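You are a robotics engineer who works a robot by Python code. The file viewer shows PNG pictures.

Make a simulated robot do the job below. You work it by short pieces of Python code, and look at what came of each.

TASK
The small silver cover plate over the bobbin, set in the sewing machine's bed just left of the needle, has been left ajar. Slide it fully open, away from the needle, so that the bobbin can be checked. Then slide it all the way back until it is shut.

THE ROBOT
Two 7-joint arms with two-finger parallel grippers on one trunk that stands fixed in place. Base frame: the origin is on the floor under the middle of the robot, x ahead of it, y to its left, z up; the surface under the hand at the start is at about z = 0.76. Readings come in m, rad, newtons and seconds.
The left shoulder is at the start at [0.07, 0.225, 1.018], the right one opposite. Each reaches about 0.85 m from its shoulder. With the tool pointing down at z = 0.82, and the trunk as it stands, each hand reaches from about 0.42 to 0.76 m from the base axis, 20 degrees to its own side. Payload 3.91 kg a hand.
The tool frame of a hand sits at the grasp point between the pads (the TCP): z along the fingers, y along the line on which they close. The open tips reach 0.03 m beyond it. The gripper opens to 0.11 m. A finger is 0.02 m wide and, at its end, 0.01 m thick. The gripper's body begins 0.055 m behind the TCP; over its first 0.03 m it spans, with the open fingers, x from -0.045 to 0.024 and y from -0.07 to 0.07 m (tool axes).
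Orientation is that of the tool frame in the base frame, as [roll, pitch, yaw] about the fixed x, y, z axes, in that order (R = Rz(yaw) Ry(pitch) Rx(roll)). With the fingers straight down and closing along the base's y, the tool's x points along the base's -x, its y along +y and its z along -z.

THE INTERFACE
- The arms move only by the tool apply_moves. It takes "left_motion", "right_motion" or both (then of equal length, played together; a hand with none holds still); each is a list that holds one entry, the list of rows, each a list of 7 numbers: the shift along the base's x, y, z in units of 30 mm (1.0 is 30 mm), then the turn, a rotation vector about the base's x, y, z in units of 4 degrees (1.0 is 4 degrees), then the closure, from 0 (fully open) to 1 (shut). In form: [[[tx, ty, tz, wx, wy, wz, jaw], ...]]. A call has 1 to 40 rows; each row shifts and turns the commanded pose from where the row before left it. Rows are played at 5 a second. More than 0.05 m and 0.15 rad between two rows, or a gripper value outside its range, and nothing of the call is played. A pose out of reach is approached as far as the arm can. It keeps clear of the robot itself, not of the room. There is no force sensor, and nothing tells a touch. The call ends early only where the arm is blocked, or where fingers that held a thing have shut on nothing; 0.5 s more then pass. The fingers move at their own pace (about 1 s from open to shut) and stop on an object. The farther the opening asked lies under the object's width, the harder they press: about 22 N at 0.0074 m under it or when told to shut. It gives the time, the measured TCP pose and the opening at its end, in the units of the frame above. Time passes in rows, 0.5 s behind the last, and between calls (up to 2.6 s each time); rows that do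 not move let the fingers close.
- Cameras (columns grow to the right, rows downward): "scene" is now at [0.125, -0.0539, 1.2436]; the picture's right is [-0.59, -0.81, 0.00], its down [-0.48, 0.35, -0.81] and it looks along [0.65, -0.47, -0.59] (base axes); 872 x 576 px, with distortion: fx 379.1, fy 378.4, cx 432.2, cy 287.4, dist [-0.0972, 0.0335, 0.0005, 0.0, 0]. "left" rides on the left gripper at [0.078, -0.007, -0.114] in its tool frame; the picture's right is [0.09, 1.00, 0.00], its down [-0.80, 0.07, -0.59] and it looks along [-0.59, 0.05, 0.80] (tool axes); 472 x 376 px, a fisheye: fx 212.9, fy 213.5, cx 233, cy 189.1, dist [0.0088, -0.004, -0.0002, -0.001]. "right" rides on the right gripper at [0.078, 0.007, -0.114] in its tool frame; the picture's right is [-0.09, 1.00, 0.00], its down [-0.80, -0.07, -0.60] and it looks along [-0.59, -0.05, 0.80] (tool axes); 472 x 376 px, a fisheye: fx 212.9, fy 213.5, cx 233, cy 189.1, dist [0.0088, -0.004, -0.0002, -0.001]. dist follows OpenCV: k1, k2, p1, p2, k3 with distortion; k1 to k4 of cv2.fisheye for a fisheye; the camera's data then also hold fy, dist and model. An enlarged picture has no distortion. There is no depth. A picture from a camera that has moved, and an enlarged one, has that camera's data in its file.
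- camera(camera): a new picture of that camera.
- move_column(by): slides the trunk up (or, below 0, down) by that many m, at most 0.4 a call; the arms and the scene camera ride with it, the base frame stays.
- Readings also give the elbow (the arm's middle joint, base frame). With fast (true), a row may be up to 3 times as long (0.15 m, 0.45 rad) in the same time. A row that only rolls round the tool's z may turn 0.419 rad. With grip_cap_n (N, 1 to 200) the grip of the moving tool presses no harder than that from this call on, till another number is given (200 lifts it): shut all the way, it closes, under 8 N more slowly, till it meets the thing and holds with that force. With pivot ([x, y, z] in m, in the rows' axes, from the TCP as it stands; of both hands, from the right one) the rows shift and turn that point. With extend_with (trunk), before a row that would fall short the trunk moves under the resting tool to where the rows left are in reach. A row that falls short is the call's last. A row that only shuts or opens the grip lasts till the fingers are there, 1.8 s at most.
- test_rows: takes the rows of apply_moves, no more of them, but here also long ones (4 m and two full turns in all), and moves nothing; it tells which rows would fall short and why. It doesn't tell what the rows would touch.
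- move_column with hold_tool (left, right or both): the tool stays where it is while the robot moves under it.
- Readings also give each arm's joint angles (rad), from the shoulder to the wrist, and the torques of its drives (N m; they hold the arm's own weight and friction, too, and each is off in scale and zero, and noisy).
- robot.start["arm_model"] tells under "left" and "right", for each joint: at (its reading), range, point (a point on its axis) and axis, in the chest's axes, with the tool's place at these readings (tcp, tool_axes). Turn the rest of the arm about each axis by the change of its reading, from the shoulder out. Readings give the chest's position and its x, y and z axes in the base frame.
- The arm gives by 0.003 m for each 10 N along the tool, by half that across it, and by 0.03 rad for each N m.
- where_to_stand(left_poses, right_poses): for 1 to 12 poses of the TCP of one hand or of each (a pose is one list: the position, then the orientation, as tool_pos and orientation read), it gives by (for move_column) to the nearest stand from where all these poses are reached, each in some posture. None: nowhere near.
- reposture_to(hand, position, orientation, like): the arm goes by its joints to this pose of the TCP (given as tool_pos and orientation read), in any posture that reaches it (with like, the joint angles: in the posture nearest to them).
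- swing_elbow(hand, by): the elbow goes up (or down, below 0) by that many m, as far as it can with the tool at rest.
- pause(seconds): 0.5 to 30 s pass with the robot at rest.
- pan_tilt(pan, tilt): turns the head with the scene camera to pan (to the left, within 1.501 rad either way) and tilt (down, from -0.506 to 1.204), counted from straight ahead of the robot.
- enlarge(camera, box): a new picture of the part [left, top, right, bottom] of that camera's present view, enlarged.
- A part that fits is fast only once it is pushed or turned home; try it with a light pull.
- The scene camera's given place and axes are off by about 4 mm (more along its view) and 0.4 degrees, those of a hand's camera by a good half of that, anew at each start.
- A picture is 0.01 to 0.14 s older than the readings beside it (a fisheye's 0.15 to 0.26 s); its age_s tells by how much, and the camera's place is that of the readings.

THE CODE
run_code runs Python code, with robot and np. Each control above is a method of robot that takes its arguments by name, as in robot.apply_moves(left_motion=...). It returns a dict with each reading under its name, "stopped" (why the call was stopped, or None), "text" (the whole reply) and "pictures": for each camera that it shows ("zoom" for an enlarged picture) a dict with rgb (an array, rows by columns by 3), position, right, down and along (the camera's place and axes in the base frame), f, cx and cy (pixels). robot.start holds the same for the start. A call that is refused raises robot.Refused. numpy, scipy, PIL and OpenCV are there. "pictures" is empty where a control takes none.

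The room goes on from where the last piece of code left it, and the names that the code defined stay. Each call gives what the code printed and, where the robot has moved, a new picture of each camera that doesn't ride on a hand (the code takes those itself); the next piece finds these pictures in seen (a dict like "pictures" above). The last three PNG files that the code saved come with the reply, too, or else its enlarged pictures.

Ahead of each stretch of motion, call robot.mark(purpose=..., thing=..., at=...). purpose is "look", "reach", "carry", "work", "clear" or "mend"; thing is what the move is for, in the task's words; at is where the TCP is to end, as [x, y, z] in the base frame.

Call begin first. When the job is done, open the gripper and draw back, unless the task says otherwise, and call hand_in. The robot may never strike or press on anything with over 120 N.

Request:
begin()

```text
The code runs in /workdir/runs/start0.
t: 0.0
left_tool_pos: [0.305, -0.0411, 1.0268]
left_orientation: [3.14, 0.0, -3.14]
left_finger_gap: 0.1099
left_joint angles: [2.527, 0.162, -1.569, 1.812, -1.461, 0.951, -3.005]
left_joint torques: [10.09, 3.67, 4.69, -4.77, -0.01, -0.19, -0.09]
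left_elbow: [0.2427, 0.2539, 1.2625]
right_tool_pos: [0.3759, -0.3994, 0.9948]
right_orientation: [3.14, -0.001, -3.14]
right_finger_gap: 0.1099
right_joint angles: [0.059, 2.393, 0.162, 1.892, -1.463, 0.843, 1.986]
right_joint torques: [7.49, 8.67, 5.46, -4.79, -0.16, 0.09, -0.02]
right_elbow: [0.0774, -0.4279, 1.2417]
trunk travel left (down, up): [-0.513, 0.427]
chest position: [0.0034, -0.0014, 1.0183]
chest axes: [[1.0, 0.0004, -0.0028], [-0.0004, 1.0, 0.0017], [0.0028, -0.0017, 1.0]]
head pan, tilt: [-0.627, 0.632]
at 0 s; pictures: scene
```

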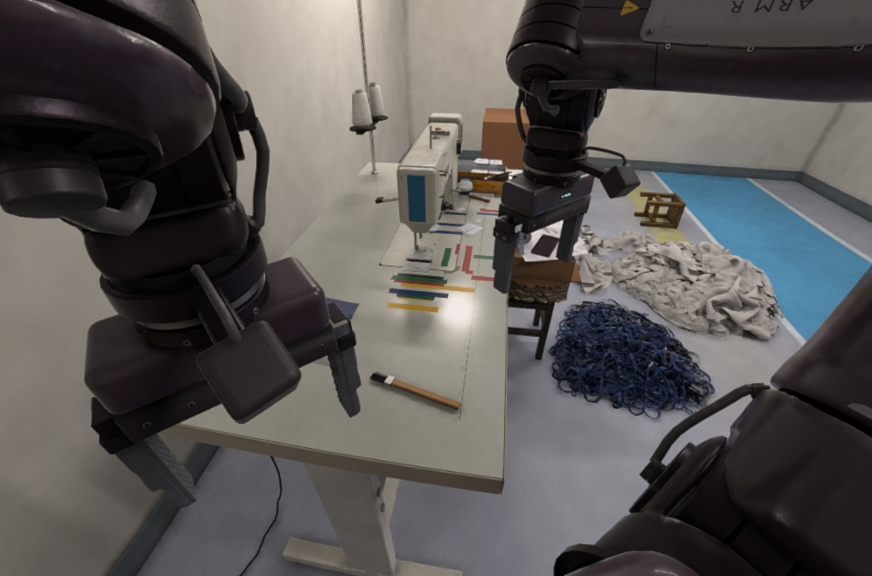

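```python
from PIL import Image
import cv2
print(robot.start.keys())
print(robot.start['arm_model'])
def save(p,name,scale=1):
    im=Image.fromarray(p['rgb'])
    if scale!=1: im=im.resize((int(im.width*scale),int(im.height*scale)),Image.LANCZOS)
    im.save(name)
z=robot.enlarge(camera='scene',box=[370,215,490,305])
print(z['text'])
p=z['pictures']['zoom']; print({k:v for k,v in p.items() if k!='rgb'},p['rgb'].shape)
save(p,'z.png')
z0=p
for c in ['left','right']:
    r=robot.camera(camera=c); p=r['pictures'][c]; save(p,c+'.png',2); print({k:v for k,v in p.items() if k!='rgb'})
print({k:v for k,v in robot.start['pictures']['scene'].items() if k!='rgb'})
```

```text
dict_keys(['stopped', 'text', 't', 'left_tool_pos', 'left_orientation', 'left_finger_gap', 'left_joint angles', 'left_joint torques', 'left_elbow', 'right_tool_pos', 'right_orientation', 'right_finger_gap', 'right_joint angles', 'right_joint torques', 'right_elbow', 'trunk travel left (down, up)', 'chest position', 'chest axes', 'head pan, tilt', 'pictures', 'arm_model'])
{'left': {'at': [2.52793, 0.16249, -1.56975, 1.8113, -1.46049, 0.95086, -3.00476], 'range': [[-1.15192, 2.96706], [-0.40143, 2.56563], [-2.56563, 2.56563], [0.03491, 2.51327], [-1.46608, 1.46608], [-2.00713, 2.00713], [-3.00197, 3.00197]], 'point': [[0.0672, 0.1567, 0.0001], [0.0672, 0.2267, 0.0], [0.1181, 0.2414, 0.0727], [0.2388, 0.256, 0.2451], [0.2373, -0.0297, 0.2439], [0.298, -0.0381, 0.2007], [0.2983, -0.0383, 0.1457]], 'axis': [[0.0, -1.0, 0.0017], [-0.8191, 0.001, 0.5736], [-0.5661, -0.1632, -0.808], [0.8192, -0.0021, -0.5735], [-0.5717, 0.0765, -0.8169], [0.1355, 0.9908, -0.002], [-0.0048, 0.0027, 1.0]], 'slides': [False, False, False, False, False, False, False], 'tcp': [0.2989, -0.0386, 0.0107], 'tool_axes': [[-1.0, -0.001, -0.0048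], [-0.001, 1.0, -0.0027], [0.0048, -0.0027, -1.0]]}, 'right': {'at': [0.06021, 2.39337, 0.16301, 1.89159, -1.46311, 0.84369, 1.98549], 'range': [[-1.15192, 2.96706], [-0.40143, 2.56563], [-2.56563, 2.56563], [0.03491, 2.51327], [-1.46608, 1.46608], [-2.00713, 2.00713], [-3.00197, 3.00197]], 'point': [[0.0672, -0.1533, 0.0006], [0.0672, -0.2233, 0.0008], [0.063, -0.2844, 0.0667], [0.0729, -0.4246, 0.224], [0.3468, -0.3435, 0.2197], [0.3696, -0.3948, 0.17], [0.3699, -0.3949, 0.115]], 'axis': [[0.0, -1.0, 0.0017], [-0.998, -0.0001, -0.0629], [-0.0461, -0.679, 0.7327], [-0.2041, 0.7244, 0.6585], [0.2646, -0.6068, 0.7495], [0.9151, 0.4032, 0.0034], [0.0046, -0.002, -1.0]], 'slides': [False, False, False, False, False, False, False], 'tcp': [0.3705, -0.3952, -0.02], 'tool_axes': [[-1.0, -0.0003, -0.0046], [-0.0003, 1.0, -0.002], [0.0046, -0.002, -1.0]]}}
6.36 times; it has an f, cx and cy of its own
{'position': array([ 0.125 , -0.0539,  1.2436]), 'right': array([-5.864e-01, -8.100e-01,  2.000e-04]), 'down': array([-0.4806,  0.3477, -0.805 ]), 'along': array([ 0.652 , -0.4722, -0.5932]), 'f': 2411.9, 'cx': 450.2, 'cy': 464.7, 'age_s': 0.092} (577, 872, 3)
{'position': array([ 0.2281, -0.0498,  1.1391]), 'right': array([-8.98e-02,  9.96e-01,  2.00e-04]), 'down': array([0.8003, 0.0721, 0.5952]), 'along': array([ 0.5927,  0.0536, -0.8036]), 'f': 212.9, 'cx': 233.0, 'cy': 189.1, 'fy': 213.5, 'dist': array([ 0.0088, -0.004 , -0.0002, -0.001 ]), 'model': 'fisheye', 'age_s': 0.198}
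{'position': array([ 0.2984, -0.3913,  1.1084]), 'right': array([0.087 , 0.9962, 0.001 ]), 'down': array([ 0.8016, -0.0706,  0.5937]), 'along': array([ 0.5916, -0.0509, -0.8046]), 'f': 212.9, 'cx': 233.0, 'cy': 189.1, 'fy': 213.5, 'dist': array([ 0.0088, -0.004 , -0.0002, -0.001 ]), 'model': 'fisheye', 'age_s': 0.195}
{'position': array([ 0.125 , -0.0539,  1.2436]), 'right': array([-5.864e-01, -8.100e-01,  2.000e-04]), 'down': array([-0.4806,  0.3477, -0.805 ]), 'along': array([ 0.652 , -0.4722, -0.5932]), 'f': 379.1, 'cx': 432.2, 'cy': 287.4, 'fy': 378.4, 'dist': array([-0.0972,  0.0335,  0.0005,  0.    ,  0.    ]), 'model': 'radial', 'age_s': 0.092}
at 0 s; pictures: z.png, left.png, right.png
```

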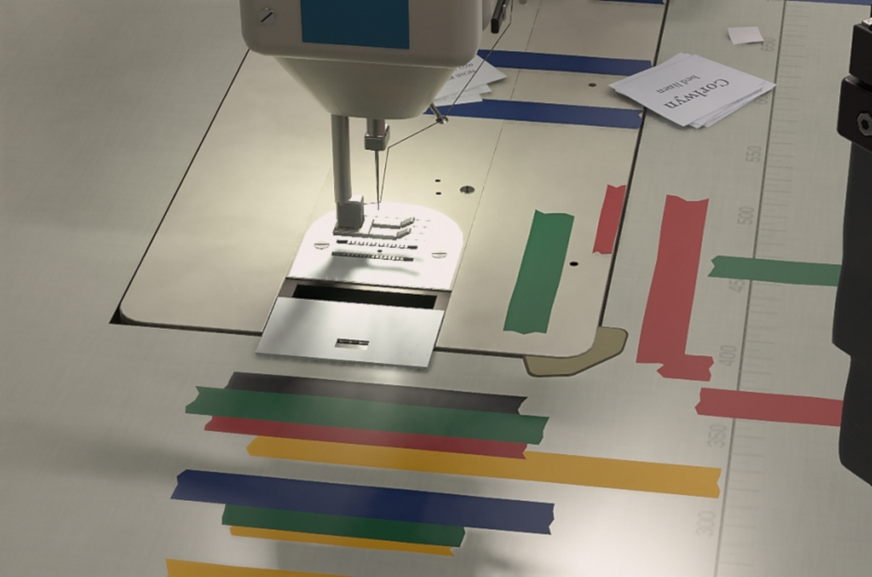

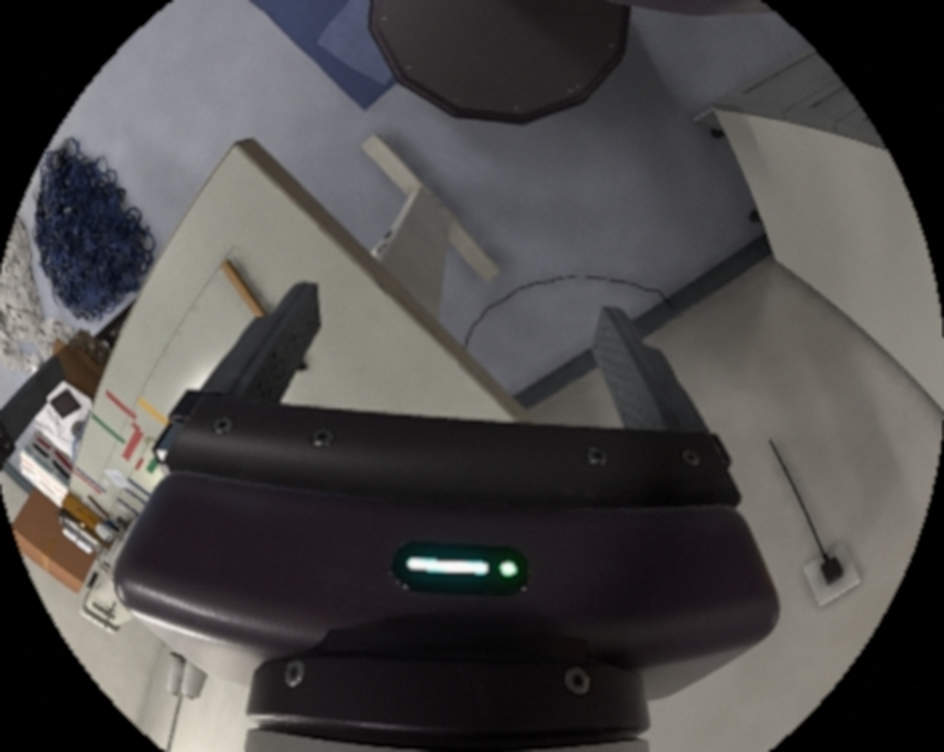

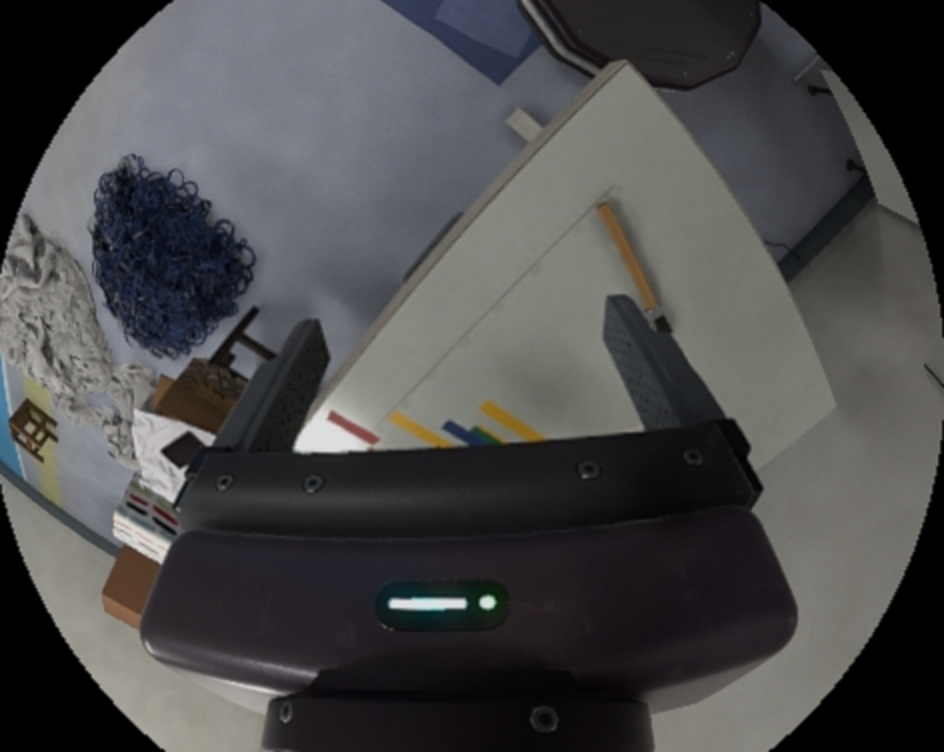

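```python
def ray(p,u,v):
    if 'dist' in p:
        K=np.array([[p['f'],0,p['cx']],[0,p['fy'],p['cy']],[0,0,1]])
        pt=np.array([[[u,v]]],float)
        if p['model']=='fisheye': x,y=cv2.fisheye.undistortPoints(pt,K,np.array(p['dist'],float))[0,0]
        else: x,y=cv2.undistortPoints(pt,K,np.array(p['dist'],float))[0,0]
    else:
        x=(u-p['cx'])/p['f']; y=(v-p['cy'])/p['f']
    d=p['along']+x*p['right']+y*p['down']
    return np.array(p['position']),d/np.linalg.norm(d)
def onz(p,u,v,z=0.76):
    o,d=ray(p,u,v); return o+d*(z-o[2])/d[2]
def proj(p,X):
    d=np.array(X)-p['position']; c=np.array([d@p['right'],d@p['down'],d@p['along']])
    if 'dist' in p:
        K=np.array([[p['f'],0,p['cx']],[0,p['fy'],p['cy']],[0,0,1]])
        if p['model']=='fisheye': return cv2.fisheye.projectPoints(c.reshape(1,1,3),np.zeros(3),np.zeros(3),K,np.array(p['dist'],float))[0].ravel()
        return cv2.projectPoints(c.reshape(1,1,3),np.zeros(3),np.zeros(3),K,np.array(p['dist'],float))[0].ravel()
    return np.array([p['cx']+p['f']*c[0]/c[2],p['cy']+p['f']*c[1]/c[2]])
np.set_printoptions(precision=4,suppress=True)
for n,uv in dict(FL=(279,297),FR=(444,310),NL=(257,353),NR=(431,367),notch=(351,343),npL=(285,278),npR=(452,290),hole=(380,251),bedL=(112,322),bedR=(590,357)).items():
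    print(n,onz(z0,*uv))
S=robot.start['pictures']['scene']
for n,uv in dict(c=(503,478),l=(180,425),far=(508,295)).items(): print(n,onz(S,*uv))
z=robot.enlarge(camera='scene',box=[398,244,438,278]); z1=z['pictures']['zoom']; save(z1,'z1.png')
z=robot.enlarge(camera='scene',box=[350,110,500,280]); z2=z['pictures']['zoom']; save(z2,'z2.png')
L0=robot.camera(camera='left')['pictures']['left'];R0=robot.camera(camera='right')['pictures']['right']
z=robot.enlarge(camera='left',box=[25,180,125,330]); z3=z['pictures']['zoom']; save(z3,'z3.png')
```

```text
FL [ 0.7794 -0.449   0.76  ]
FR [ 0.7361 -0.4936  0.76  ]
NL [ 0.7524 -0.4222  0.76  ]
NR [ 0.7083 -0.4678  0.76  ]
notch [ 0.7379 -0.4533  0.76  ]
npL [ 0.7894 -0.458   0.76  ]
npR [ 0.7456 -0.5041  0.76  ]
hole [ 0.7844 -0.4982  0.76  ]
bedL [ 0.801 -0.39   0.76 ]
bedR [ 0.68   -0.5179  0.76  ]
c [ 0.2645 -0.2684  0.76  ]
l [0.5967 0.0677 0.76  ]
far [ 0.5413 -0.5521  0.76  ]
at 0 s; pictures: z1.png, z2.png, z3.png
```

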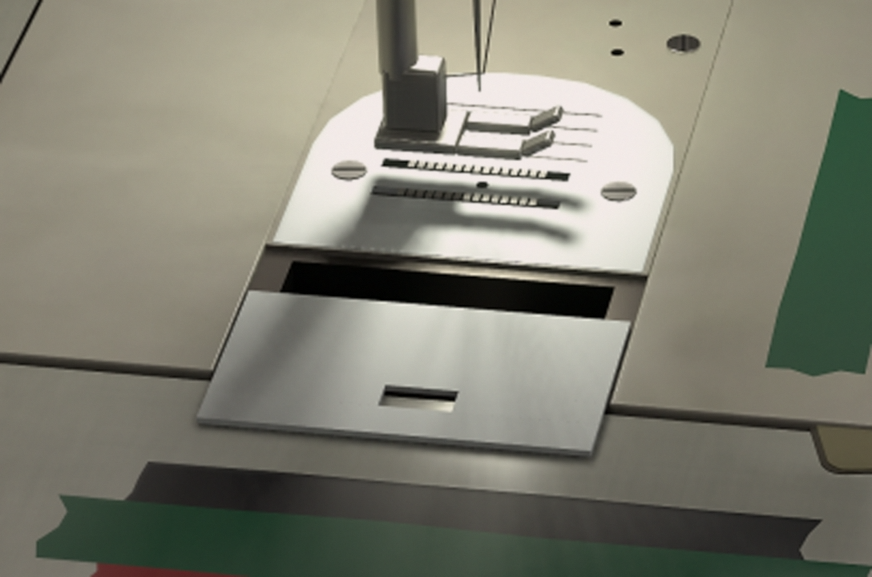

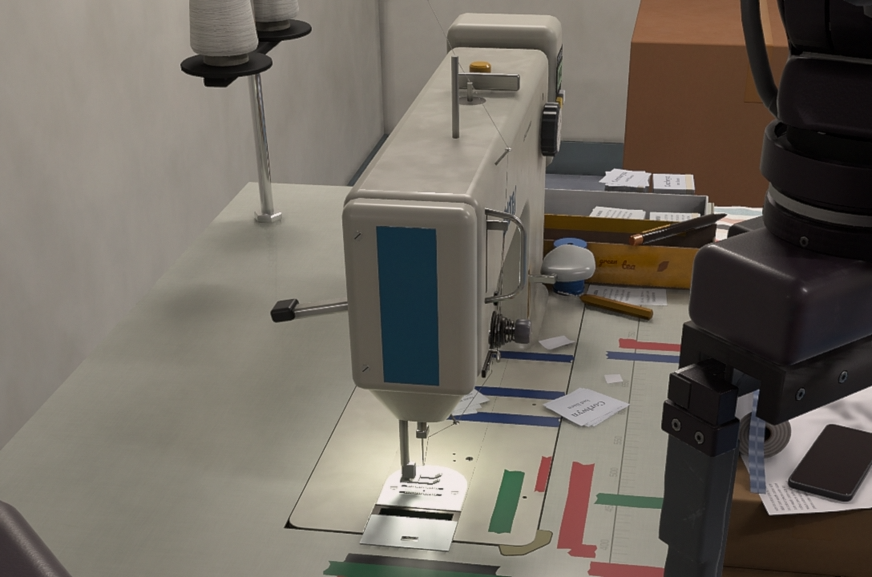

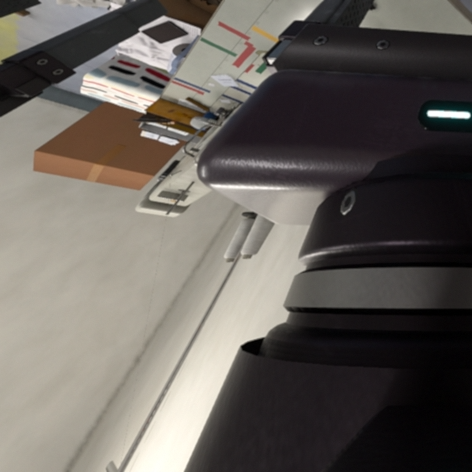

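```python
z=robot.enlarge(camera='right',box=[150,150,290,250]); zr=z['pictures']['zoom']; save(zr,'zr.png',2)
print({k:v for k,v in zr.items() if k!='rgb'},zr['rgb'].shape)
z=robot.enlarge(camera='scene',box=[375,240,510,330]); zs=z['pictures']['zoom']; save(zs,'zs.png')
z=robot.enlarge(camera='scene',box=[470,130,670,310]); zg=z['pictures']['zoom']; save(zg,'zg.png')
```

```text
{'position': array([ 0.2984, -0.3913,  1.1084]), 'right': array([0.087 , 0.9962, 0.001 ]), 'down': array([ 0.8016, -0.0706,  0.5937]), 'along': array([ 0.5916, -0.0509, -0.8046]), 'f': 670.2, 'cx': 282.8, 'cy': 197.7, 'age_s': 0.195} (472, 472, 3)
at 0 s; pictures: zr.png, zs.png, zg.png
```

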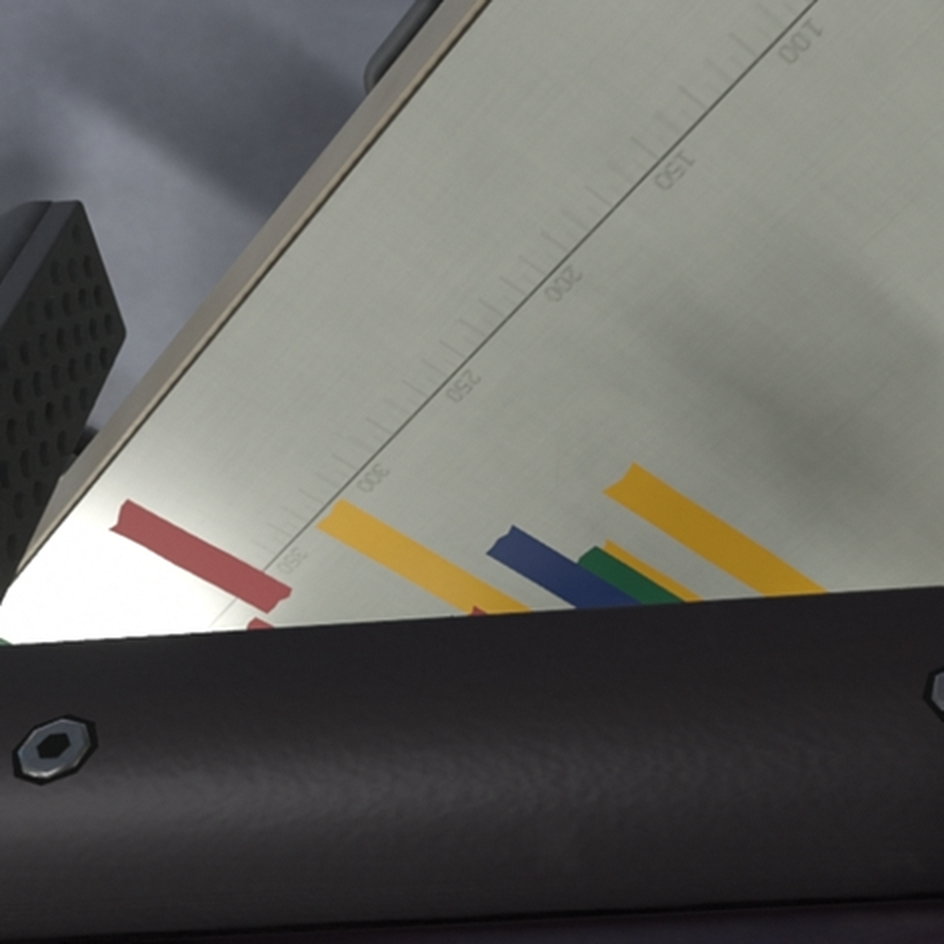

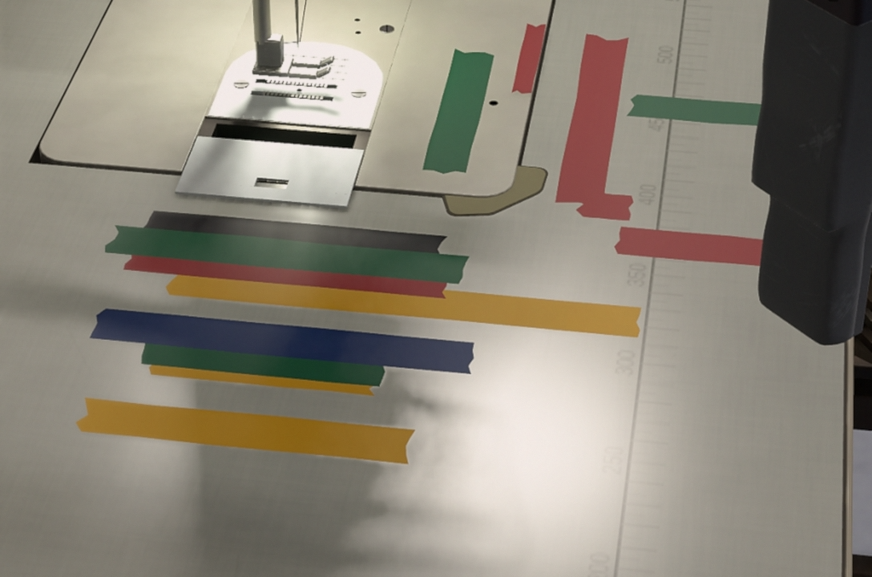

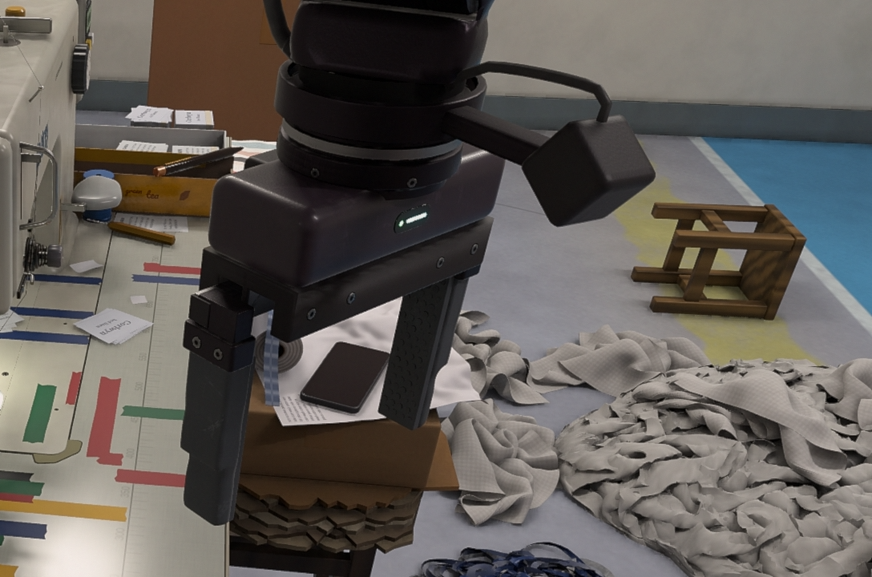

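```python
from scipy.spatial.transform import Rotation as Rot
def tri(obs):
    A=np.zeros((3,3));b_=np.zeros(3);rs=[]
    for p,u,v in obs:
        o,d=ray(p,u,v);M=np.eye(3)-np.outer(d,d);A+=M;b_+=M@o;rs.append((o,M))
    X=np.linalg.solve(A,b_);return X,[round(float(np.linalg.norm(M@(X-o))),4) for o,M in rs]
for s,r in [((408,463),(635,463)),((414,430),(604,491)),((471,373),(513,525)),((473,344),(486,551)),((638,337),(339,499)),((639,308),(316,524)),((622,227),(274,614)),((620,254),(289,590))]:
    print(tri([(zs,*s),(zr,r[0]/2-.25,r[1]/2-.25)]))
A=onz(zr,815/2,0);B=onz(zr,262/2,571/2);d=B-A;print(np.degrees(np.arctan2(d[1],d[0])))
A=onz(zs,616,576);B=onz(zs,685,0);d=B-A;print(np.degrees(np.arctan2(d[1],d[0])))
for uv in [(800,42),(674,171),(563,284),(463,387),(373,478),(292,560)]: print(onz(zr,uv[0]/2,uv[1]/2))
for n,uv in dict(FL=(248,290),FR=(630,321),NL=(197,420),NR=(594,453),n1=(385,385),n2=(459,391),n3=(454,411),n4=(378,405),npL=(272,242),npR=(646,272),hole=(482,185)).items():
    print(n,onz(z1,*uv))
```

```text
(array([ 0.5745, -0.3929,  0.7701]), [0.0014, 0.0014])
(array([ 0.5857, -0.4037,  0.7701]), [0.0011, 0.0011])
(array([ 0.5976, -0.4353,  0.7706]), [0.0012, 0.0012])
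(array([ 0.6099, -0.4459,  0.7695]), [0.0009, 0.0009])
(array([ 0.5818, -0.4917,  0.7696]), [0.0012, 0.0012])
(array([ 0.5917, -0.5012,  0.7708]), [0.0007, 0.0007])
(array([ 0.6254, -0.5219,  0.7769]), [0.0015, 0.0015])
(array([ 0.6196, -0.5163,  0.7713]), [0.0016, 0.0016])
-44.98169957690426
-45.22554352843788
[ 0.4418 -0.3398  0.76  ]
[ 0.4774 -0.3753  0.76  ]
[ 0.5125 -0.4105  0.76  ]
[ 0.5483 -0.4459  0.76  ]
[ 0.5835 -0.4813  0.76  ]
[ 0.6184 -0.5165  0.76  ]
FL [ 0.7797 -0.4486  0.76  ]
FR [ 0.7358 -0.4935  0.76  ]
NL [ 0.7524 -0.4216  0.76  ]
NR [ 0.7083 -0.4668  0.76  ]
n1 [ 0.7434 -0.4511  0.76  ]
n2 [ 0.7351 -0.4596  0.76  ]
n3 [ 0.7308 -0.4558  0.76  ]
n4 [ 0.7392 -0.447   0.76  ]
npL [ 0.7898 -0.4598  0.76  ]
npR [ 0.7462 -0.5043  0.76  ]
hole [ 0.7844 -0.498   0.76  ]
at 0 s; pictures: none, as the robot has not moved
```

```python
a=np.array([1,-1,0])/2**.5; b=np.array([1,1,0])/2**.5; up=np.array([0,0,1.])
def abz(X): return np.array([X@a,X@b,X[2]])
def xyz(A,B,Z): return A*a+B*b+Z*up
for s,r in [((408,463),(635,463)),((471,373),(513,525)),((638,337),(339,499))]:
    print(abz(onz(zs,*s)-onz(zr,r[0]/2-.25,r[1]/2-.25)))
for n,uv in dict(FL=(248,290),FR=(630,321),NL=(197,420),NR=(594,453),n1=(385,385),n3=(454,411),npL=(272,242),npR=(646,272),hole=(482,185)).items():
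    print(n,abz(onz(z1,*uv,z=0.763)))
def Rtool(th):
    th=np.radians(th); zt=np.sin(th)*a-np.cos(th)*up; xt=-np.cos(th)*a-np.sin(th)*up
    return np.column_stack([xt,np.cross(zt,xt),zt])
edge=np.array([0.01,0,0.03])
def tcp_for(E,R): return E-R@edge
cmd=dict(p=np.array(robot.start['right_tool_pos']),R=Rot.from_euler('xyz',robot.start['right_orientation']).as_matrix(),j=0.)
def rows_to(p,R,n,j=None,ease=True,c=None):
    c=c or cmd; j=c['j'] if j is None else j
    t=np.linspace(0,1,n+1); s=t*t*(3-2*t) if ease else t
    rv=Rot.from_matrix(R@c['R'].T).as_rotvec(); dp=p-c['p']
    return [[*(dp*(s[i+1]-s[i])/0.03),*(np.degrees(rv)*(s[i+1]-s[i])/4),float(c['j']+(j-c['j'])*min(1,t[i+1]*1.5))] for i in range(n)]
def go(p,R,n,j=None,ease=True,**kw):
    rows=rows_to(p,R,n,j,ease)
    r=robot.apply_moves(right_motion=[[[float(x) for x in w] for w in rows]],**kw)
    cmd.update(p=np.array(p),R=R,j=rows[-1][6]); print(r['text']); print('stopped',r['stopped'],'err abz',abz(np.array(r['right_tool_pos'])-p))
    return r
R40=Rtool(40)
P1=tcp_for(xyz(0.785,0.20,0.83),R40)
rows=rows_to(P1,R40,14,1.)
P2=tcp_for(xyz(0.865,0.20,0.76),R40)
rows+=rows_to(P2,R40,5,c=dict(p=P1,R=R40,j=1.))
P3=tcp_for(xyz(0.80,0.20,0.76),R40)
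rows+=rows_to(P3,R40,5,c=dict(p=P2,R=R40,j=1.))
print(P1,P2,abz(cmd['p']),abz(P1))
print(robot.test_rows(right_motion=[[[float(x) for x in w] for w in rows]])['text'])
```

```text
[ 0.0032 -0.0065  0.    ]
[ 0.0033 -0.0062  0.    ]
[ 0.0024 -0.0054  0.    ]
FL [0.864 0.233 0.763]
FR [0.8646 0.1706 0.763 ]
NL [0.8258 0.2327 0.763 ]
NR [0.8265 0.17   0.763 ]
n1 [0.8402 0.2057 0.763 ]
n3 [0.8346 0.1936 0.763 ]
npL [0.8789 0.2322 0.763 ]
npR [0.8795 0.1703 0.763 ]
hole [0.9019 0.2015 0.763 ]
[ 0.6883 -0.4054  0.8594] [ 0.7448 -0.462   0.7894] [ 0.5482 -0.0166  0.9948] [0.7734 0.2    0.8594]
right hand would fall short: row 16, 17, 18, 19 (row 16: joint 1, 2 at its end (1 is at the shoulder); short by 0.01 m and 0.0 rad; another posture of the arm reaches the last pose; with extend_with the robot looks for a place from which the rows are in reach)
at 0 s; pictures: scene
```

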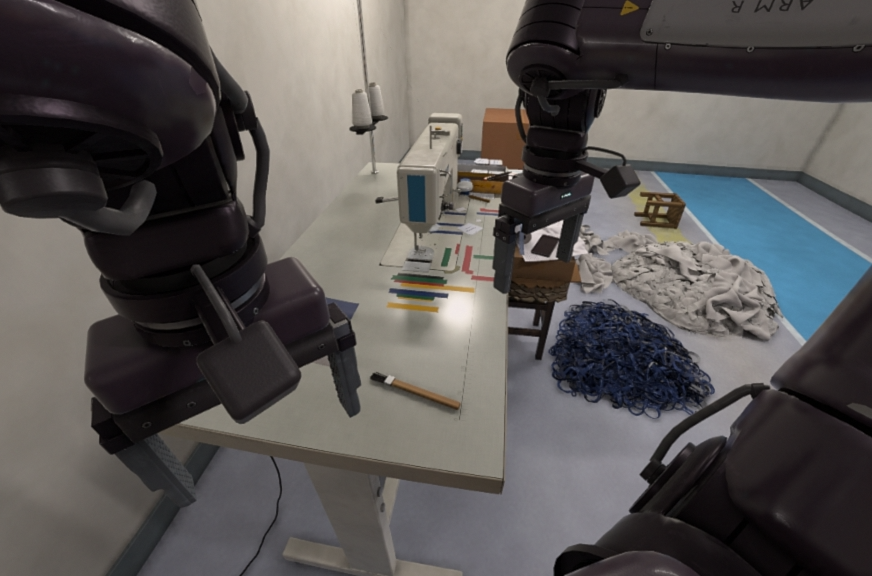

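```python
from scipy.optimize import least_squares
M=robot.start['arm_model']['right']; q0=np.array(M['at']); lim=np.array(M['range'])
C0=np.array(robot.start['chest position']); CA=np.array(robot.start['chest axes']).T
def fk(q,C=C0,CA=CA,pts=False):
    R=np.eye(3);t=np.zeros(3);P=[]
    for i in range(7):
        ax=np.array(M['axis'][i]);ax/=np.linalg.norm(ax);pt=np.array(M['point'][i])
        P.append((C+CA@(R@pt+t),CA@R@ax))
        Ri=Rot.from_rotvec(ax*(q[i]-q0[i])).as_matrix()
        t=t+R@(pt-Ri@pt);R=R@Ri
    p=C+CA@(R@np.array(M['tcp'])+t);Rt=CA@R@np.array(M['tool_axes']).T
    return (p,Rt,P) if pts else (p,Rt)
print(fk(q0))
def ik(p,R,qi,C=C0):
    def f(q):
        pp,RR=fk(q,C);return np.r_[pp-p,0.3*Rot.from_matrix(RR@R.T).as_rotvec(),1e-3*(q-qi)]
    s=least_squares(f,np.clip(qi,lim[:,0]+1e-3,lim[:,1]-1e-3),bounds=(lim[:,0],lim[:,1]),max_nfev=60);return s.x,np.linalg.norm(s.fun[:6])
rng=np.random.default_rng(0)
for k in range(25):
    q,e=ik(P2,R40,rng.uniform(lim[:,0],lim[:,1]))
    if e<1e-3: print(q.round(2),fk(q,pts=True)[2][3][0].round(2),np.minimum(q-lim[:,0],lim[:,1]-q).min().round(2))
eul=lambda R:Rot.from_matrix(R).as_euler('xyz')
print(robot.where_to_stand(right_poses=[[*map(float,P),*map(float,eul(R40))] for P in (P1,P2,P3)])['text'])
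for th in (30,35,45,50):
    R=Rtool(th);Pa=tcp_for(xyz(0.785,0.20,0.83),R);Pb=tcp_for(xyz(0.865,0.20,0.76),R);Pc=tcp_for(xyz(0.80,0.20,0.76),R)
    rows=rows_to(Pa,R,14,1.)+rows_to(Pb,R,5,c=dict(p=Pa,R=R,j=1.))+rows_to(Pc,R,5,c=dict(p=Pb,R=R,j=1.))
    print(th,robot.test_rows(right_motion=[[[float(x) for x in w] for w in rows]])['text'])
```

```text
(array([ 0.374 , -0.3964,  0.9966]), array([[-1.    , -0.0007,  0.0018],
       [-0.0007,  1.    , -0.0003],
       [-0.0018, -0.0003, -1.    ]]))
[ 1.86  0.    2.57  0.89  0.1   0.45 -2.31] [ 0.36 -0.24  1.09] 0.0
[ 0.98  0.48 -0.33  0.87 -0.3  -1.24  1.05] [ 0.3  -0.36  0.88] 0.76
[ 1.42 -0.09  1.23  0.63  0.96 -0.1  -1.15] [ 0.37 -0.22  0.98] 0.31
[ 0.96  0.46 -0.3   0.89 -0.21 -1.26  0.95] [ 0.3  -0.35  0.88] 0.75
[ 1.    0.2  -0.03  0.77  0.68 -1.12 -0.05] [ 0.33 -0.28  0.88] 0.6
[ 1.71  0.48 -2.18  0.63 -0.96 -0.09  2.62] [ 0.34 -0.35  1.04] 0.39
[ 0.96  0.45 -0.29  0.89 -0.16 -1.26  0.9 ] [ 0.3  -0.35  0.88] 0.75
[ 1.29  0.59 -0.91  0.67 -0.89 -0.92  1.83] [ 0.32 -0.38  0.96] 0.57
by: 0.0
30 right hand would fall short: row 14, 15, 16, 17, 18, 19 (row 14: joint 1, 2 at its end (1 is at the shoulder); short by 0.006 m and 0.017 rad; another posture of the arm reaches the last pose; with extend_with the robot looks for a place from which the rows are in reach)
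35 right hand would fall short: row 16, 17, 18, 19 (row 16: joint 1, 2 at its end (1 is at the shoulder); short by 0.026 m and 0.0 rad; another posture of the arm reaches the last pose; with extend_with the robot looks for a place from which the rows are in reach)
45 right hand would fall short: row 17, 18, 19 (row 17: joint 1, 2 at its end (1 is at the shoulder); short by 0.033 m and 0.0 rad; another posture of the arm reaches the last pose; with extend_with the robot looks for a place from which the rows are in reach)
50 right hand would fall short: row 17, 18, 19, 23 (row 17: joint 1, 2 at its end (1 is at the shoulder); short by 0.03 m and 0.0 rad; another posture of the arm reaches the last pose; with extend_with the robot looks for a place from which the rows are in reach)
at 0 s; pictures: scene
```

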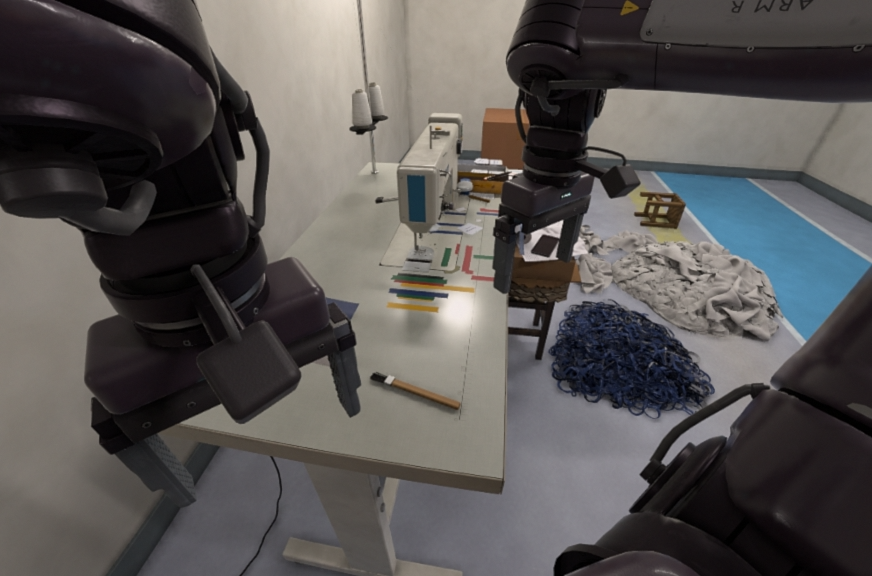

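```python
def ik3(p,R,qi,q3,C=C0):
    def f(q):
        pp,RR=fk(q,C);return np.r_[pp-p,0.3*Rot.from_matrix(RR@R.T).as_rotvec(),0.1*(q[2]-q3)]
    s=least_squares(f,np.clip(qi,lim[:,0]+1e-3,lim[:,1]-1e-3),bounds=(lim[:,0],lim[:,1]),max_nfev=60);return s.x,np.linalg.norm(s.fun[:6])
for q3 in (-0.4,-0.7,-1.0,-1.3,-1.6,-1.9,-2.2):
    q,e=ik3(P1,R40,np.array([1.29,0.7,q3,1.0,-0.89,-0.92,1.83]),q3)
    qq,e2=ik3(P2,R40,q,q3)
    path=np.array([fk(q0+(q-q0)*s)[0] for s in np.linspace(0,1,11)])
    d=(P1-path[0]);d/=np.linalg.norm(d);dev=np.linalg.norm((path-path[0])-np.outer((path-path[0])@d,d),axis=1).max()
    print(q3,q.round(2),round(e,4),qq.round(2),round(e2,4),'dev',dev.round(3),'elbow',fk(q,pts=True)[2][3][0].round(2))
    if q3==-1.0: print(np.array([abz(x) for x in path]))
for dz in (-0.05,-0.1,-0.15,-0.2):
    best=None
    for q3 in np.arange(0.2,1.7,0.2):
        q,e=ik3(P2,R40,np.array([-1.1,2.5,q3,0.8,-0.96,-0.09,2.62]),q3,C0+[0,0,dz])
        m=np.minimum(q-lim[:,0],lim[:,1]-q).min()
        if e<1e-3: print(dz,q.round(2),m.round(2))
```

```text
-0.4 [ 1.12  0.55 -0.4   1.06 -1.42 -1.37  2.13] 0.0 [ 1.02  0.51 -0.4   0.84 -0.45 -1.21  1.22] 0.0 dev 0.195 elbow [ 0.31 -0.38  0.92]
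-0.7 [ 1.25  0.63 -0.7   1.04 -1.47 -1.15  2.31] 0.0 [ 1.19  0.58 -0.7   0.73 -0.79 -1.05  1.65] 0.0 dev 0.196 elbow [ 0.31 -0.39  0.96]
-1.0 [ 1.39  0.69 -1.    1.05 -1.45 -0.95  2.44] 0.0 [ 1.33  0.59 -1.    0.65 -0.92 -0.86  1.9 ] 0.0 dev 0.195 elbow [ 0.31 -0.4   0.99]
[[ 0.5448 -0.0159  0.9966]
 [ 0.5988 -0.0478  0.994 ]
 [ 0.6455 -0.0764  0.9755]
 [ 0.6847 -0.0934  0.9431]
 [ 0.7165 -0.0931  0.9024]
 [ 0.7411 -0.0733  0.8609]
 [ 0.7589 -0.0355  0.8265]
 [ 0.7705  0.0159  0.8055]
 [ 0.7767  0.0757  0.8024]
 [ 0.7779  0.1385  0.82  ]
 [ 0.7734  0.2     0.8594]]
-1.3 [ 1.54  0.72 -1.3   1.07 -1.41 -0.75  2.54] 0.0 [ 1.45  0.58 -1.3   0.61 -0.99 -0.67  2.09] 0.0 dev 0.194 elbow [ 0.31 -0.41  1.02]
-1.6 [ 1.7   0.72 -1.6   1.09 -1.35 -0.57  2.64] 0.0 [ 1.55  0.55 -1.6   0.59 -1.02 -0.47  2.27] 0.0 dev 0.192 elbow [ 0.31 -0.41  1.05]
-1.9 [ 1.85  0.69 -1.9   1.12 -1.27 -0.39  2.74] 0.0 [ 1.63  0.52 -1.9   0.6  -1.   -0.27  2.45] 0.0 dev 0.19 elbow [ 0.31 -0.4   1.08]
-2.2 [ 2.    0.62 -2.2   1.16 -1.17 -0.21  2.86] 0.0 [ 1.71  0.47 -2.2   0.63 -0.95 -0.08  2.63] 0.0 dev 0.192 elbow [ 0.31 -0.39  1.11]
at 0 s; pictures: none, as the robot has not moved
```

```python
def ona(p,u,v,A):
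    o,d=ray(p,u,v); return abz(o+d*(A-o@a)/(d@a))
for A in (0.84,0.86,0.88): print(A,ona(z2,356,385,A),ona(z2,470,393,A),ona(z2,410,200,A))
PH=xyz(0.775,0.203,0.905)
loc=np.array([[0.01,0.065,0.03],[-0.01,0.065,0.03],[0.01,-0.065,0.03],[-0.01,-0.065,0.03],[-0.045,0.07,-0.055],[-0.045,-0.07,-0.055],[0.11,0.007,-0.11]])
for q3 in (-1.3,-1.6,-1.9):
    q,e=ik3(PH,R40,np.array([1.6,0.7,q3,1.0,-1.2,-0.6,2.5]),q3)
    pts=np.array([[abz(p+R@l) for l in loc] for p,R in (fk(q0+(q-q0)*s) for s in np.linspace(0,1,41))])
    path=np.array([fk(q0+(q-q0)*s)[0] for s in np.linspace(0,1,21)])
    d=(PH-path[0]);d/=np.linalg.norm(d);dev=np.linalg.norm((path-path[0])-np.outer((path-path[0])@d,d),axis=1).max()
    print(q.round(2),e,'min z',pts[...,2].min(),'max a',pts[...,0].max(),dev,path[:,2].min())
```

```text
0.84 [0.84   0.2327 0.8768] [0.84   0.1582 0.877 ] [0.84   0.1942 0.9989]
0.86 [0.86   0.2378 0.8665] [0.86   0.1612 0.8668] [0.86   0.1983 0.9921]
0.88 [0.88   0.2429 0.8562] [0.88   0.1642 0.8565] [0.88   0.2023 0.9852]
[ 1.64  0.69 -1.31  1.   -1.47 -0.73  2.52] 0.003093450280458841 min z 0.7576647914963086 max a 0.8043669901886544 0.19825788992657575 0.8043359557886297
[ 1.78  0.68 -1.6   1.03 -1.42 -0.54  2.62] 3.0814442683279835e-13 min z 0.7377587687155835 max a 0.8019447013007657 0.19558891186454117 0.7854272919205836
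[ 1.93  0.66 -1.9   1.07 -1.33 -0.34  2.71] 2.121353523256545e-14 min z 0.7160944781320175 max a 0.801944701300756 0.19464229759155655 0.7651355483763461
at 0 s; pictures: none, as the robot has not moved
```

```python
from scipy.optimize import minimize
def Rty(th,dyaw): return Rot.from_euler('z',dyaw,degrees=True).as_matrix()@Rtool(th)
def bestmargin(p,R,C,qi):
    def eq(x):
        pp,RR=fk(x[:7],C);return np.r_[pp-p,0.3*Rot.from_matrix(RR@R.T).as_rotvec()]
    s=minimize(lambda x:-x[7],np.r_[qi,0],constraints=[dict(type='eq',fun=eq),dict(type='ineq',fun=lambda x:np.r_[x[:7]-lim[:,0]-x[7],lim[:,1]-x[:7]-x[7]])],method='SLSQP',options=dict(maxiter=40))
    return s.x,np.linalg.norm(eq(s.x))
for th in (40,45,50):
  for dy in (0,15):
    R=Rty(th,dy);p=tcp_for(xyz(0.86,0.204,0.76),R)
    for dz in (0,-0.05,-0.1,-0.15):
        x,e=bestmargin(p,R,C0+[0,0,dz],np.array([-1.1,2.5,1.2,0.8,-0.96,-0.3,2.5]))
        print(th,dy,dz,x.round(2),round(e,4))
```

```text
40 0 0 [-1.33  2.74  0.58  0.73 -0.84  0.12  2.89 -0.18] 0.0
40 0 -0.05 [-1.28  2.7   0.78  0.7  -0.98  0.05  2.72 -0.13] 0.0
40 0 -0.1 [-1.27  2.68  1.    0.61 -1.12 -0.05  2.54 -0.12] 0.0
40 0 -0.15 [-1.3   2.71  1.38  0.42 -1.24 -0.3   2.27 -0.15] 0.0
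40 15 0 [-1.22  2.63  0.48  0.94 -0.6   0.13  2.76 -0.06] 0.0
40 15 -0.05 [-1.16  2.58  0.64  0.93 -0.75  0.11  2.61 -0.01] 0.0
40 15 -0.1 [-1.13  2.55  0.8   0.88 -0.91  0.08  2.46  0.02] 0.0
40 15 -0.15 [-1.14  2.55  1.01  0.76 -1.06  0.03  2.3   0.01] 0.0
45 0 0 [-1.3   2.72  0.58  0.84 -0.81 -0.02  2.94 -0.15] 0.0
45 0 -0.05 [-1.25  2.66  0.74  0.84 -0.94 -0.08  2.8  -0.1 ] 0.0
45 0 -0.1 [-1.22  2.63  0.92  0.8  -1.06 -0.14  2.66 -0.06] 0.0
45 0 -0.15 [-1.21  2.63  1.13  0.7  -1.18 -0.24  2.5  -0.06] 0.0
45 15 0 [-1.19  2.6   0.46  1.04 -0.56 -0.01  2.79 -0.04] 0.0
45 15 -0.05 [-1.13  2.54  0.61  1.05 -0.69 -0.02  2.66  0.03] 0.0
45 15 -0.1 [-1.09  2.5   0.75  1.02 -0.83 -0.03  2.53  0.07] 0.0
45 15 -0.15 [-1.07  2.49  0.92  0.95 -0.97 -0.05  2.41  0.08] 0.0
50 0 0 [-1.29  2.7   0.57  0.93 -0.8  -0.16  2.99 -0.14] 0.0
50 0 -0.05 [-1.23  2.64  0.72  0.94 -0.9  -0.2   2.86 -0.07] 0.0
50 0 -0.1 [-1.19  2.6   0.87  0.92 -1.01 -0.24  2.74 -0.03] 0.0
50 0 -0.15 [-1.17  2.58  1.04  0.86 -1.12 -0.3   2.61 -0.02] 0.0
50 15 0 [-1.17  2.59  0.44  1.12 -0.51 -0.15  2.81 -0.02] 0.0
50 15 -0.05 [-1.1   2.51  0.57  1.14 -0.63 -0.15  2.69  0.05] 0.0
50 15 -0.1 [-1.05  2.47  0.7   1.13 -0.76 -0.15  2.58  0.1 ] 0.0
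50 15 -0.15 [-1.03  2.44  0.85  1.09 -0.88 -0.15  2.47  0.12] 0.0
at 0 s; pictures: none, as the robot has not moved
```

```python
for A,Z in ((0.75,0.90),(0.75,0.93),(0.78,0.92)):
  for th,dy in ((40,0),(40,10)):
    R=Rty(th,dy);P=xyz(A,0.2,Z)
    for q3 in (-0.5,-0.8,-1.1):
        q,e=ik3(P,R,np.array([1.3,0.7,q3,1.0,-1.2,-0.9,2.3]),q3)
        F=[fk(q0+(q-q0)*s) for s in np.linspace(0,1,31)]
        pts=np.array([[abz(p+RR@l) for l in loc] for p,RR in F]);path=np.array([f[0] for f in F])
        d=(P-path[0]);d/=np.linalg.norm(d);dev=np.linalg.norm((path-path[0])-np.outer((path-path[0])@d,d),axis=1).max()
        print(A,Z,th,dy,q.round(2),round(e,3),'minz %.3f maxa %.3f dev %.3f sink %.3f'%(pts[...,2].min(),pts[...,0].max(),dev,Z-path[:,2].min()))
```

```text
0.75 0.9 40 0 [ 1.2   0.53 -0.43  1.03 -1.47 -1.39  2.17] 0.029 minz 0.811 maxa 0.835 dev 0.207 sink 0.049
0.75 0.9 40 0 [ 1.35  0.67 -0.83  1.06 -1.47 -1.06  2.37] 0.032 minz 0.787 maxa 0.811 dev 0.201 sink 0.070
0.75 0.9 40 0 [ 1.53  0.74 -1.19  1.13 -1.47 -0.8   2.54] 0.023 minz 0.768 maxa 0.794 dev 0.196 sink 0.087
0.75 0.9 40 10 [ 1.17  0.65 -0.51  1.18 -1.47 -1.16  2.1 ] 0.023 minz 0.818 maxa 0.824 dev 0.184 sink 0.042
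0.75 0.9 40 10 [ 1.34  0.77 -0.85  1.22 -1.47 -0.91  2.28] 0.017 minz 0.801 maxa 0.804 dev 0.182 sink 0.057
0.75 0.9 40 10 [ 1.5   0.81 -1.13  1.24 -1.47 -0.75  2.41] 0.006 minz 0.786 maxa 0.792 dev 0.181 sink 0.070
0.75 0.93 40 0 [ 1.28  0.48 -0.39  0.94 -1.47 -1.45  2.11] 0.036 minz 0.830 maxa 0.847 dev 0.218 sink 0.058
0.75 0.93 40 0 [ 1.43  0.62 -0.82  0.97 -1.47 -1.08  2.3 ] 0.042 minz 0.800 maxa 0.824 dev 0.210 sink 0.085
0.75 0.93 40 0 [ 1.61  0.73 -1.23  1.09 -1.47 -0.76  2.52] 0.033 minz 0.778 maxa 0.802 dev 0.198 sink 0.105
0.75 0.93 40 10 [ 1.24  0.62 -0.49  1.11 -1.47 -1.18  2.05] 0.034 minz 0.835 maxa 0.835 dev 0.192 sink 0.054
0.75 0.93 40 10 [ 1.41  0.77 -0.89  1.18 -1.47 -0.88  2.26] 0.027 minz 0.814 maxa 0.811 dev 0.185 sink 0.072
0.75 0.93 40 10 [ 1.58  0.81 -1.18  1.21 -1.47 -0.7   2.39] 0.016 minz 0.797 maxa 0.798 dev 0.183 sink 0.086
0.78 0.92 40 0 [ 1.32  0.53 -0.48  0.9  -1.47 -1.35  2.12] 0.011 minz 0.824 maxa 0.848 dev 0.212 sink 0.053
0.78 0.92 40 0 [ 1.44  0.61 -0.8   0.89 -1.47 -1.09  2.26] 0.015 minz 0.800 maxa 0.831 dev 0.209 sink 0.075
0.78 0.92 40 0 [ 1.58  0.66 -1.13  0.93 -1.47 -0.85  2.4 ] 0.011 minz 0.776 maxa 0.817 dev 0.203 sink 0.097
0.78 0.92 40 10 [ 1.28  0.62 -0.5   1.02 -1.47 -1.18  2.01] 0.008 minz 0.834 maxa 0.844 dev 0.193 sink 0.044
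0.78 0.92 40 10 [ 1.41  0.71 -0.81  1.04 -1.47 -0.95  2.16] 0.005 minz 0.814 maxa 0.828 dev 0.190 sink 0.062
0.78 0.92 40 10 [ 1.56  0.75 -1.1   1.07 -1.45 -0.76  2.28] 0.0 minz 0.795 maxa 0.818 dev 0.187 sink 0.079
at 0 s; pictures: none, as the robot has not moved
```

```python
for A,Z in ((0.76,0.895),(0.775,0.895)):
  for th,dy in ((35,15),(40,15),(40,20)):
    R=Rty(th,dy);P=xyz(A,0.2,Z)
    for q3 in (-0.6,-0.8,-1.0):
        q,e=ik3(P,R,np.array([1.3,0.7,q3,1.0,-1.2,-0.9,2.3]),q3)
        F=[fk(q0+(q-q0)*s,pts=True) for s in np.linspace(0,1,31)]
        pts=np.array([[abz(p+RR@l) for l in loc] for p,RR,_ in F]);path=np.array([f[0] for f in F])
        d=(P-path[0]);d/=np.linalg.norm(d);dev=np.linalg.norm((path-path[0])-np.outer((path-path[0])@d,d),axis=1).max()
        print(A,Z,th,dy,q.round(2),round(e,3),'minz %.3f maxa %.3f dev %.3f sink %.3f'%(pts[...,2].min(),pts[...,0].max(),dev,Z-path[:,2].min()),'elb',min(f[2][3][0][2] for f in F).round(3))
```

```text
0.76 0.895 35 15 [ 1.28  0.69 -0.64  1.07 -1.47 -0.96  2.03] 0.02 minz 0.810 maxa 0.827 dev 0.185 sink 0.043 elb 0.95
0.76 0.895 35 15 [ 1.38  0.75 -0.85  1.1  -1.47 -0.81  2.14] 0.014 minz 0.799 maxa 0.814 dev 0.182 sink 0.052 elb 0.966
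0.76 0.895 35 15 [ 1.48  0.78 -1.03  1.12 -1.47 -0.7   2.22] 0.006 minz 0.790 maxa 0.806 dev 0.180 sink 0.059 elb 0.977
0.76 0.895 40 15 [ 1.22  0.73 -0.62  1.2  -1.47 -1.    2.08] 0.007 minz 0.817 maxa 0.819 dev 0.176 sink 0.038 elb 0.945
0.76 0.895 40 15 [ 1.32  0.78 -0.81  1.21 -1.47 -0.88  2.18] 0.002 minz 0.808 maxa 0.809 dev 0.176 sink 0.046 elb 0.962
0.76 0.895 40 15 [ 1.43  0.82 -1.    1.23 -1.44 -0.77  2.25] 0.0 minz 0.797 maxa 0.804 dev 0.176 sink 0.054 elb 0.975
0.76 0.895 40 20 [ 1.21  0.75 -0.61  1.23 -1.47 -0.94  2.02] 0.002 minz 0.823 maxa 0.818 dev 0.169 sink 0.032 elb 0.947
0.76 0.895 40 20 [ 1.31  0.81 -0.8   1.24 -1.44 -0.82  2.09] 0.0 minz 0.814 maxa 0.812 dev 0.169 sink 0.040 elb 0.963
0.76 0.895 40 20 [ 1.42  0.86 -1.    1.26 -1.39 -0.71  2.15] 0.0 minz 0.803 maxa 0.808 dev 0.170 sink 0.049 elb 0.977
0.775 0.895 35 15 [ 1.31  0.66 -0.61  0.99 -1.47 -0.99  1.98] 0.01 minz 0.813 maxa 0.836 dev 0.189 sink 0.040 elb 0.952
0.775 0.895 35 15 [ 1.39  0.72 -0.82  1.01 -1.47 -0.85  2.08] 0.005 minz 0.801 maxa 0.824 dev 0.185 sink 0.049 elb 0.965
0.775 0.895 35 15 [ 1.48  0.75 -1.    1.03 -1.46 -0.72  2.16] 0.0 minz 0.790 maxa 0.817 dev 0.183 sink 0.058 elb 0.975
0.775 0.895 40 15 [ 1.24  0.71 -0.6   1.14 -1.45 -1.02  2.03] 0.0 minz 0.820 maxa 0.830 dev 0.178 sink 0.035 elb 0.947
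0.775 0.895 40 15 [ 1.33  0.76 -0.8   1.15 -1.42 -0.89  2.11] 0.0 minz 0.809 maxa 0.823 dev 0.178 sink 0.044 elb 0.962
0.775 0.895 40 15 [ 1.43  0.81 -1.    1.16 -1.39 -0.77  2.17] 0.0 minz 0.797 maxa 0.819 dev 0.178 sink 0.054 elb 0.975
0.775 0.895 40 20 [ 1.22  0.74 -0.6   1.17 -1.42 -0.94  1.94] 0.0 minz 0.826 maxa 0.833 dev 0.171 sink 0.030 elb 0.948
0.775 0.895 40 20 [ 1.32  0.8  -0.8   1.18 -1.39 -0.82  2.01] 0.0 minz 0.815 maxa 0.827 dev 0.172 sink 0.039 elb 0.964
0.775 0.895 40 20 [ 1.42  0.84 -1.    1.19 -1.35 -0.7   2.08] 0.0 minz 0.803 maxa 0.823 dev 0.172 sink 0.048 elb 0.977
at 0 s; pictures: none, as the robot has not moved
```

```python
RH=Rty(40,20);PH=xyz(0.765,0.195,0.895)
qh,e=ik3(PH,RH,np.array([1.3,0.8,-0.8,1.2,-1.4,-0.8,2.1]),-0.8);print(qh,e)
fl=lambda v:[float(x) for x in v]
robot.mark(purpose='reach',thing='bobbin cover plate',at=fl(PH))
r=robot.reposture_to(hand='right',position=fl(PH),orientation=fl(eul(RH)),like=fl(qh))
print(r['text']);rH=r
cmd.update(p=PH.copy(),R=RH,j=0.)
H1=robot.camera(camera='right')['pictures']['right'];save(H1,'h1.png',2)
c=proj(H1,xyz(0.86,0.204,0.78));print(c)
H1z=robot.enlarge(camera='right',box=[int(c[0]-55),int(c[1]-50),int(c[0]+55),int(c[1]+60)])['pictures']['zoom'];save(H1z,'h1z.png',2)
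```

```text
[ 1.3069  0.8242 -0.8     1.2385 -1.4236 -0.8091  2.0699] 9.403981506368406e-08
t: 4.4
left_tool_pos: [0.3049, -0.0412, 1.0267]
left_orientation: [3.138, -0.002, -3.14]
left_finger_gap: 0.1099
left_joint angles: [2.529, 0.162, -1.567, 1.813, -1.463, 0.953, -3.002]
left_joint torques: [10.0, 3.77, 4.71, -4.81, -0.03, -0.18, -0.1]
left_elbow: [0.2427, 0.2539, 1.2625]
right_tool_pos: [0.679, -0.4034, 0.8946]
right_orientation: [3.14, 0.698, 2.705]
right_finger_gap: 0.1099
right_joint angles: [1.304, 0.827, -0.787, 1.255, -1.442, -0.815, 2.084]
right_joint torques: [18.33, 1.98, 7.14, 3.22, 0.73, -0.31, 0.04]
right_elbow: [0.2786, -0.4357, 0.9757]
trunk travel left (down, up): [-0.513, 0.427]
chest position: [0.0044, -0.0023, 1.0178]
chest axes: [[1.0, 0.0, -0.0039], [0.0, 1.0, 0.0017], [0.0039, -0.0017, 1.0]]
head pan, tilt: [-0.627, 0.632]
[214.1255 114.6924]
at 4 s; pictures: scene, h1.png, h1z.png
```

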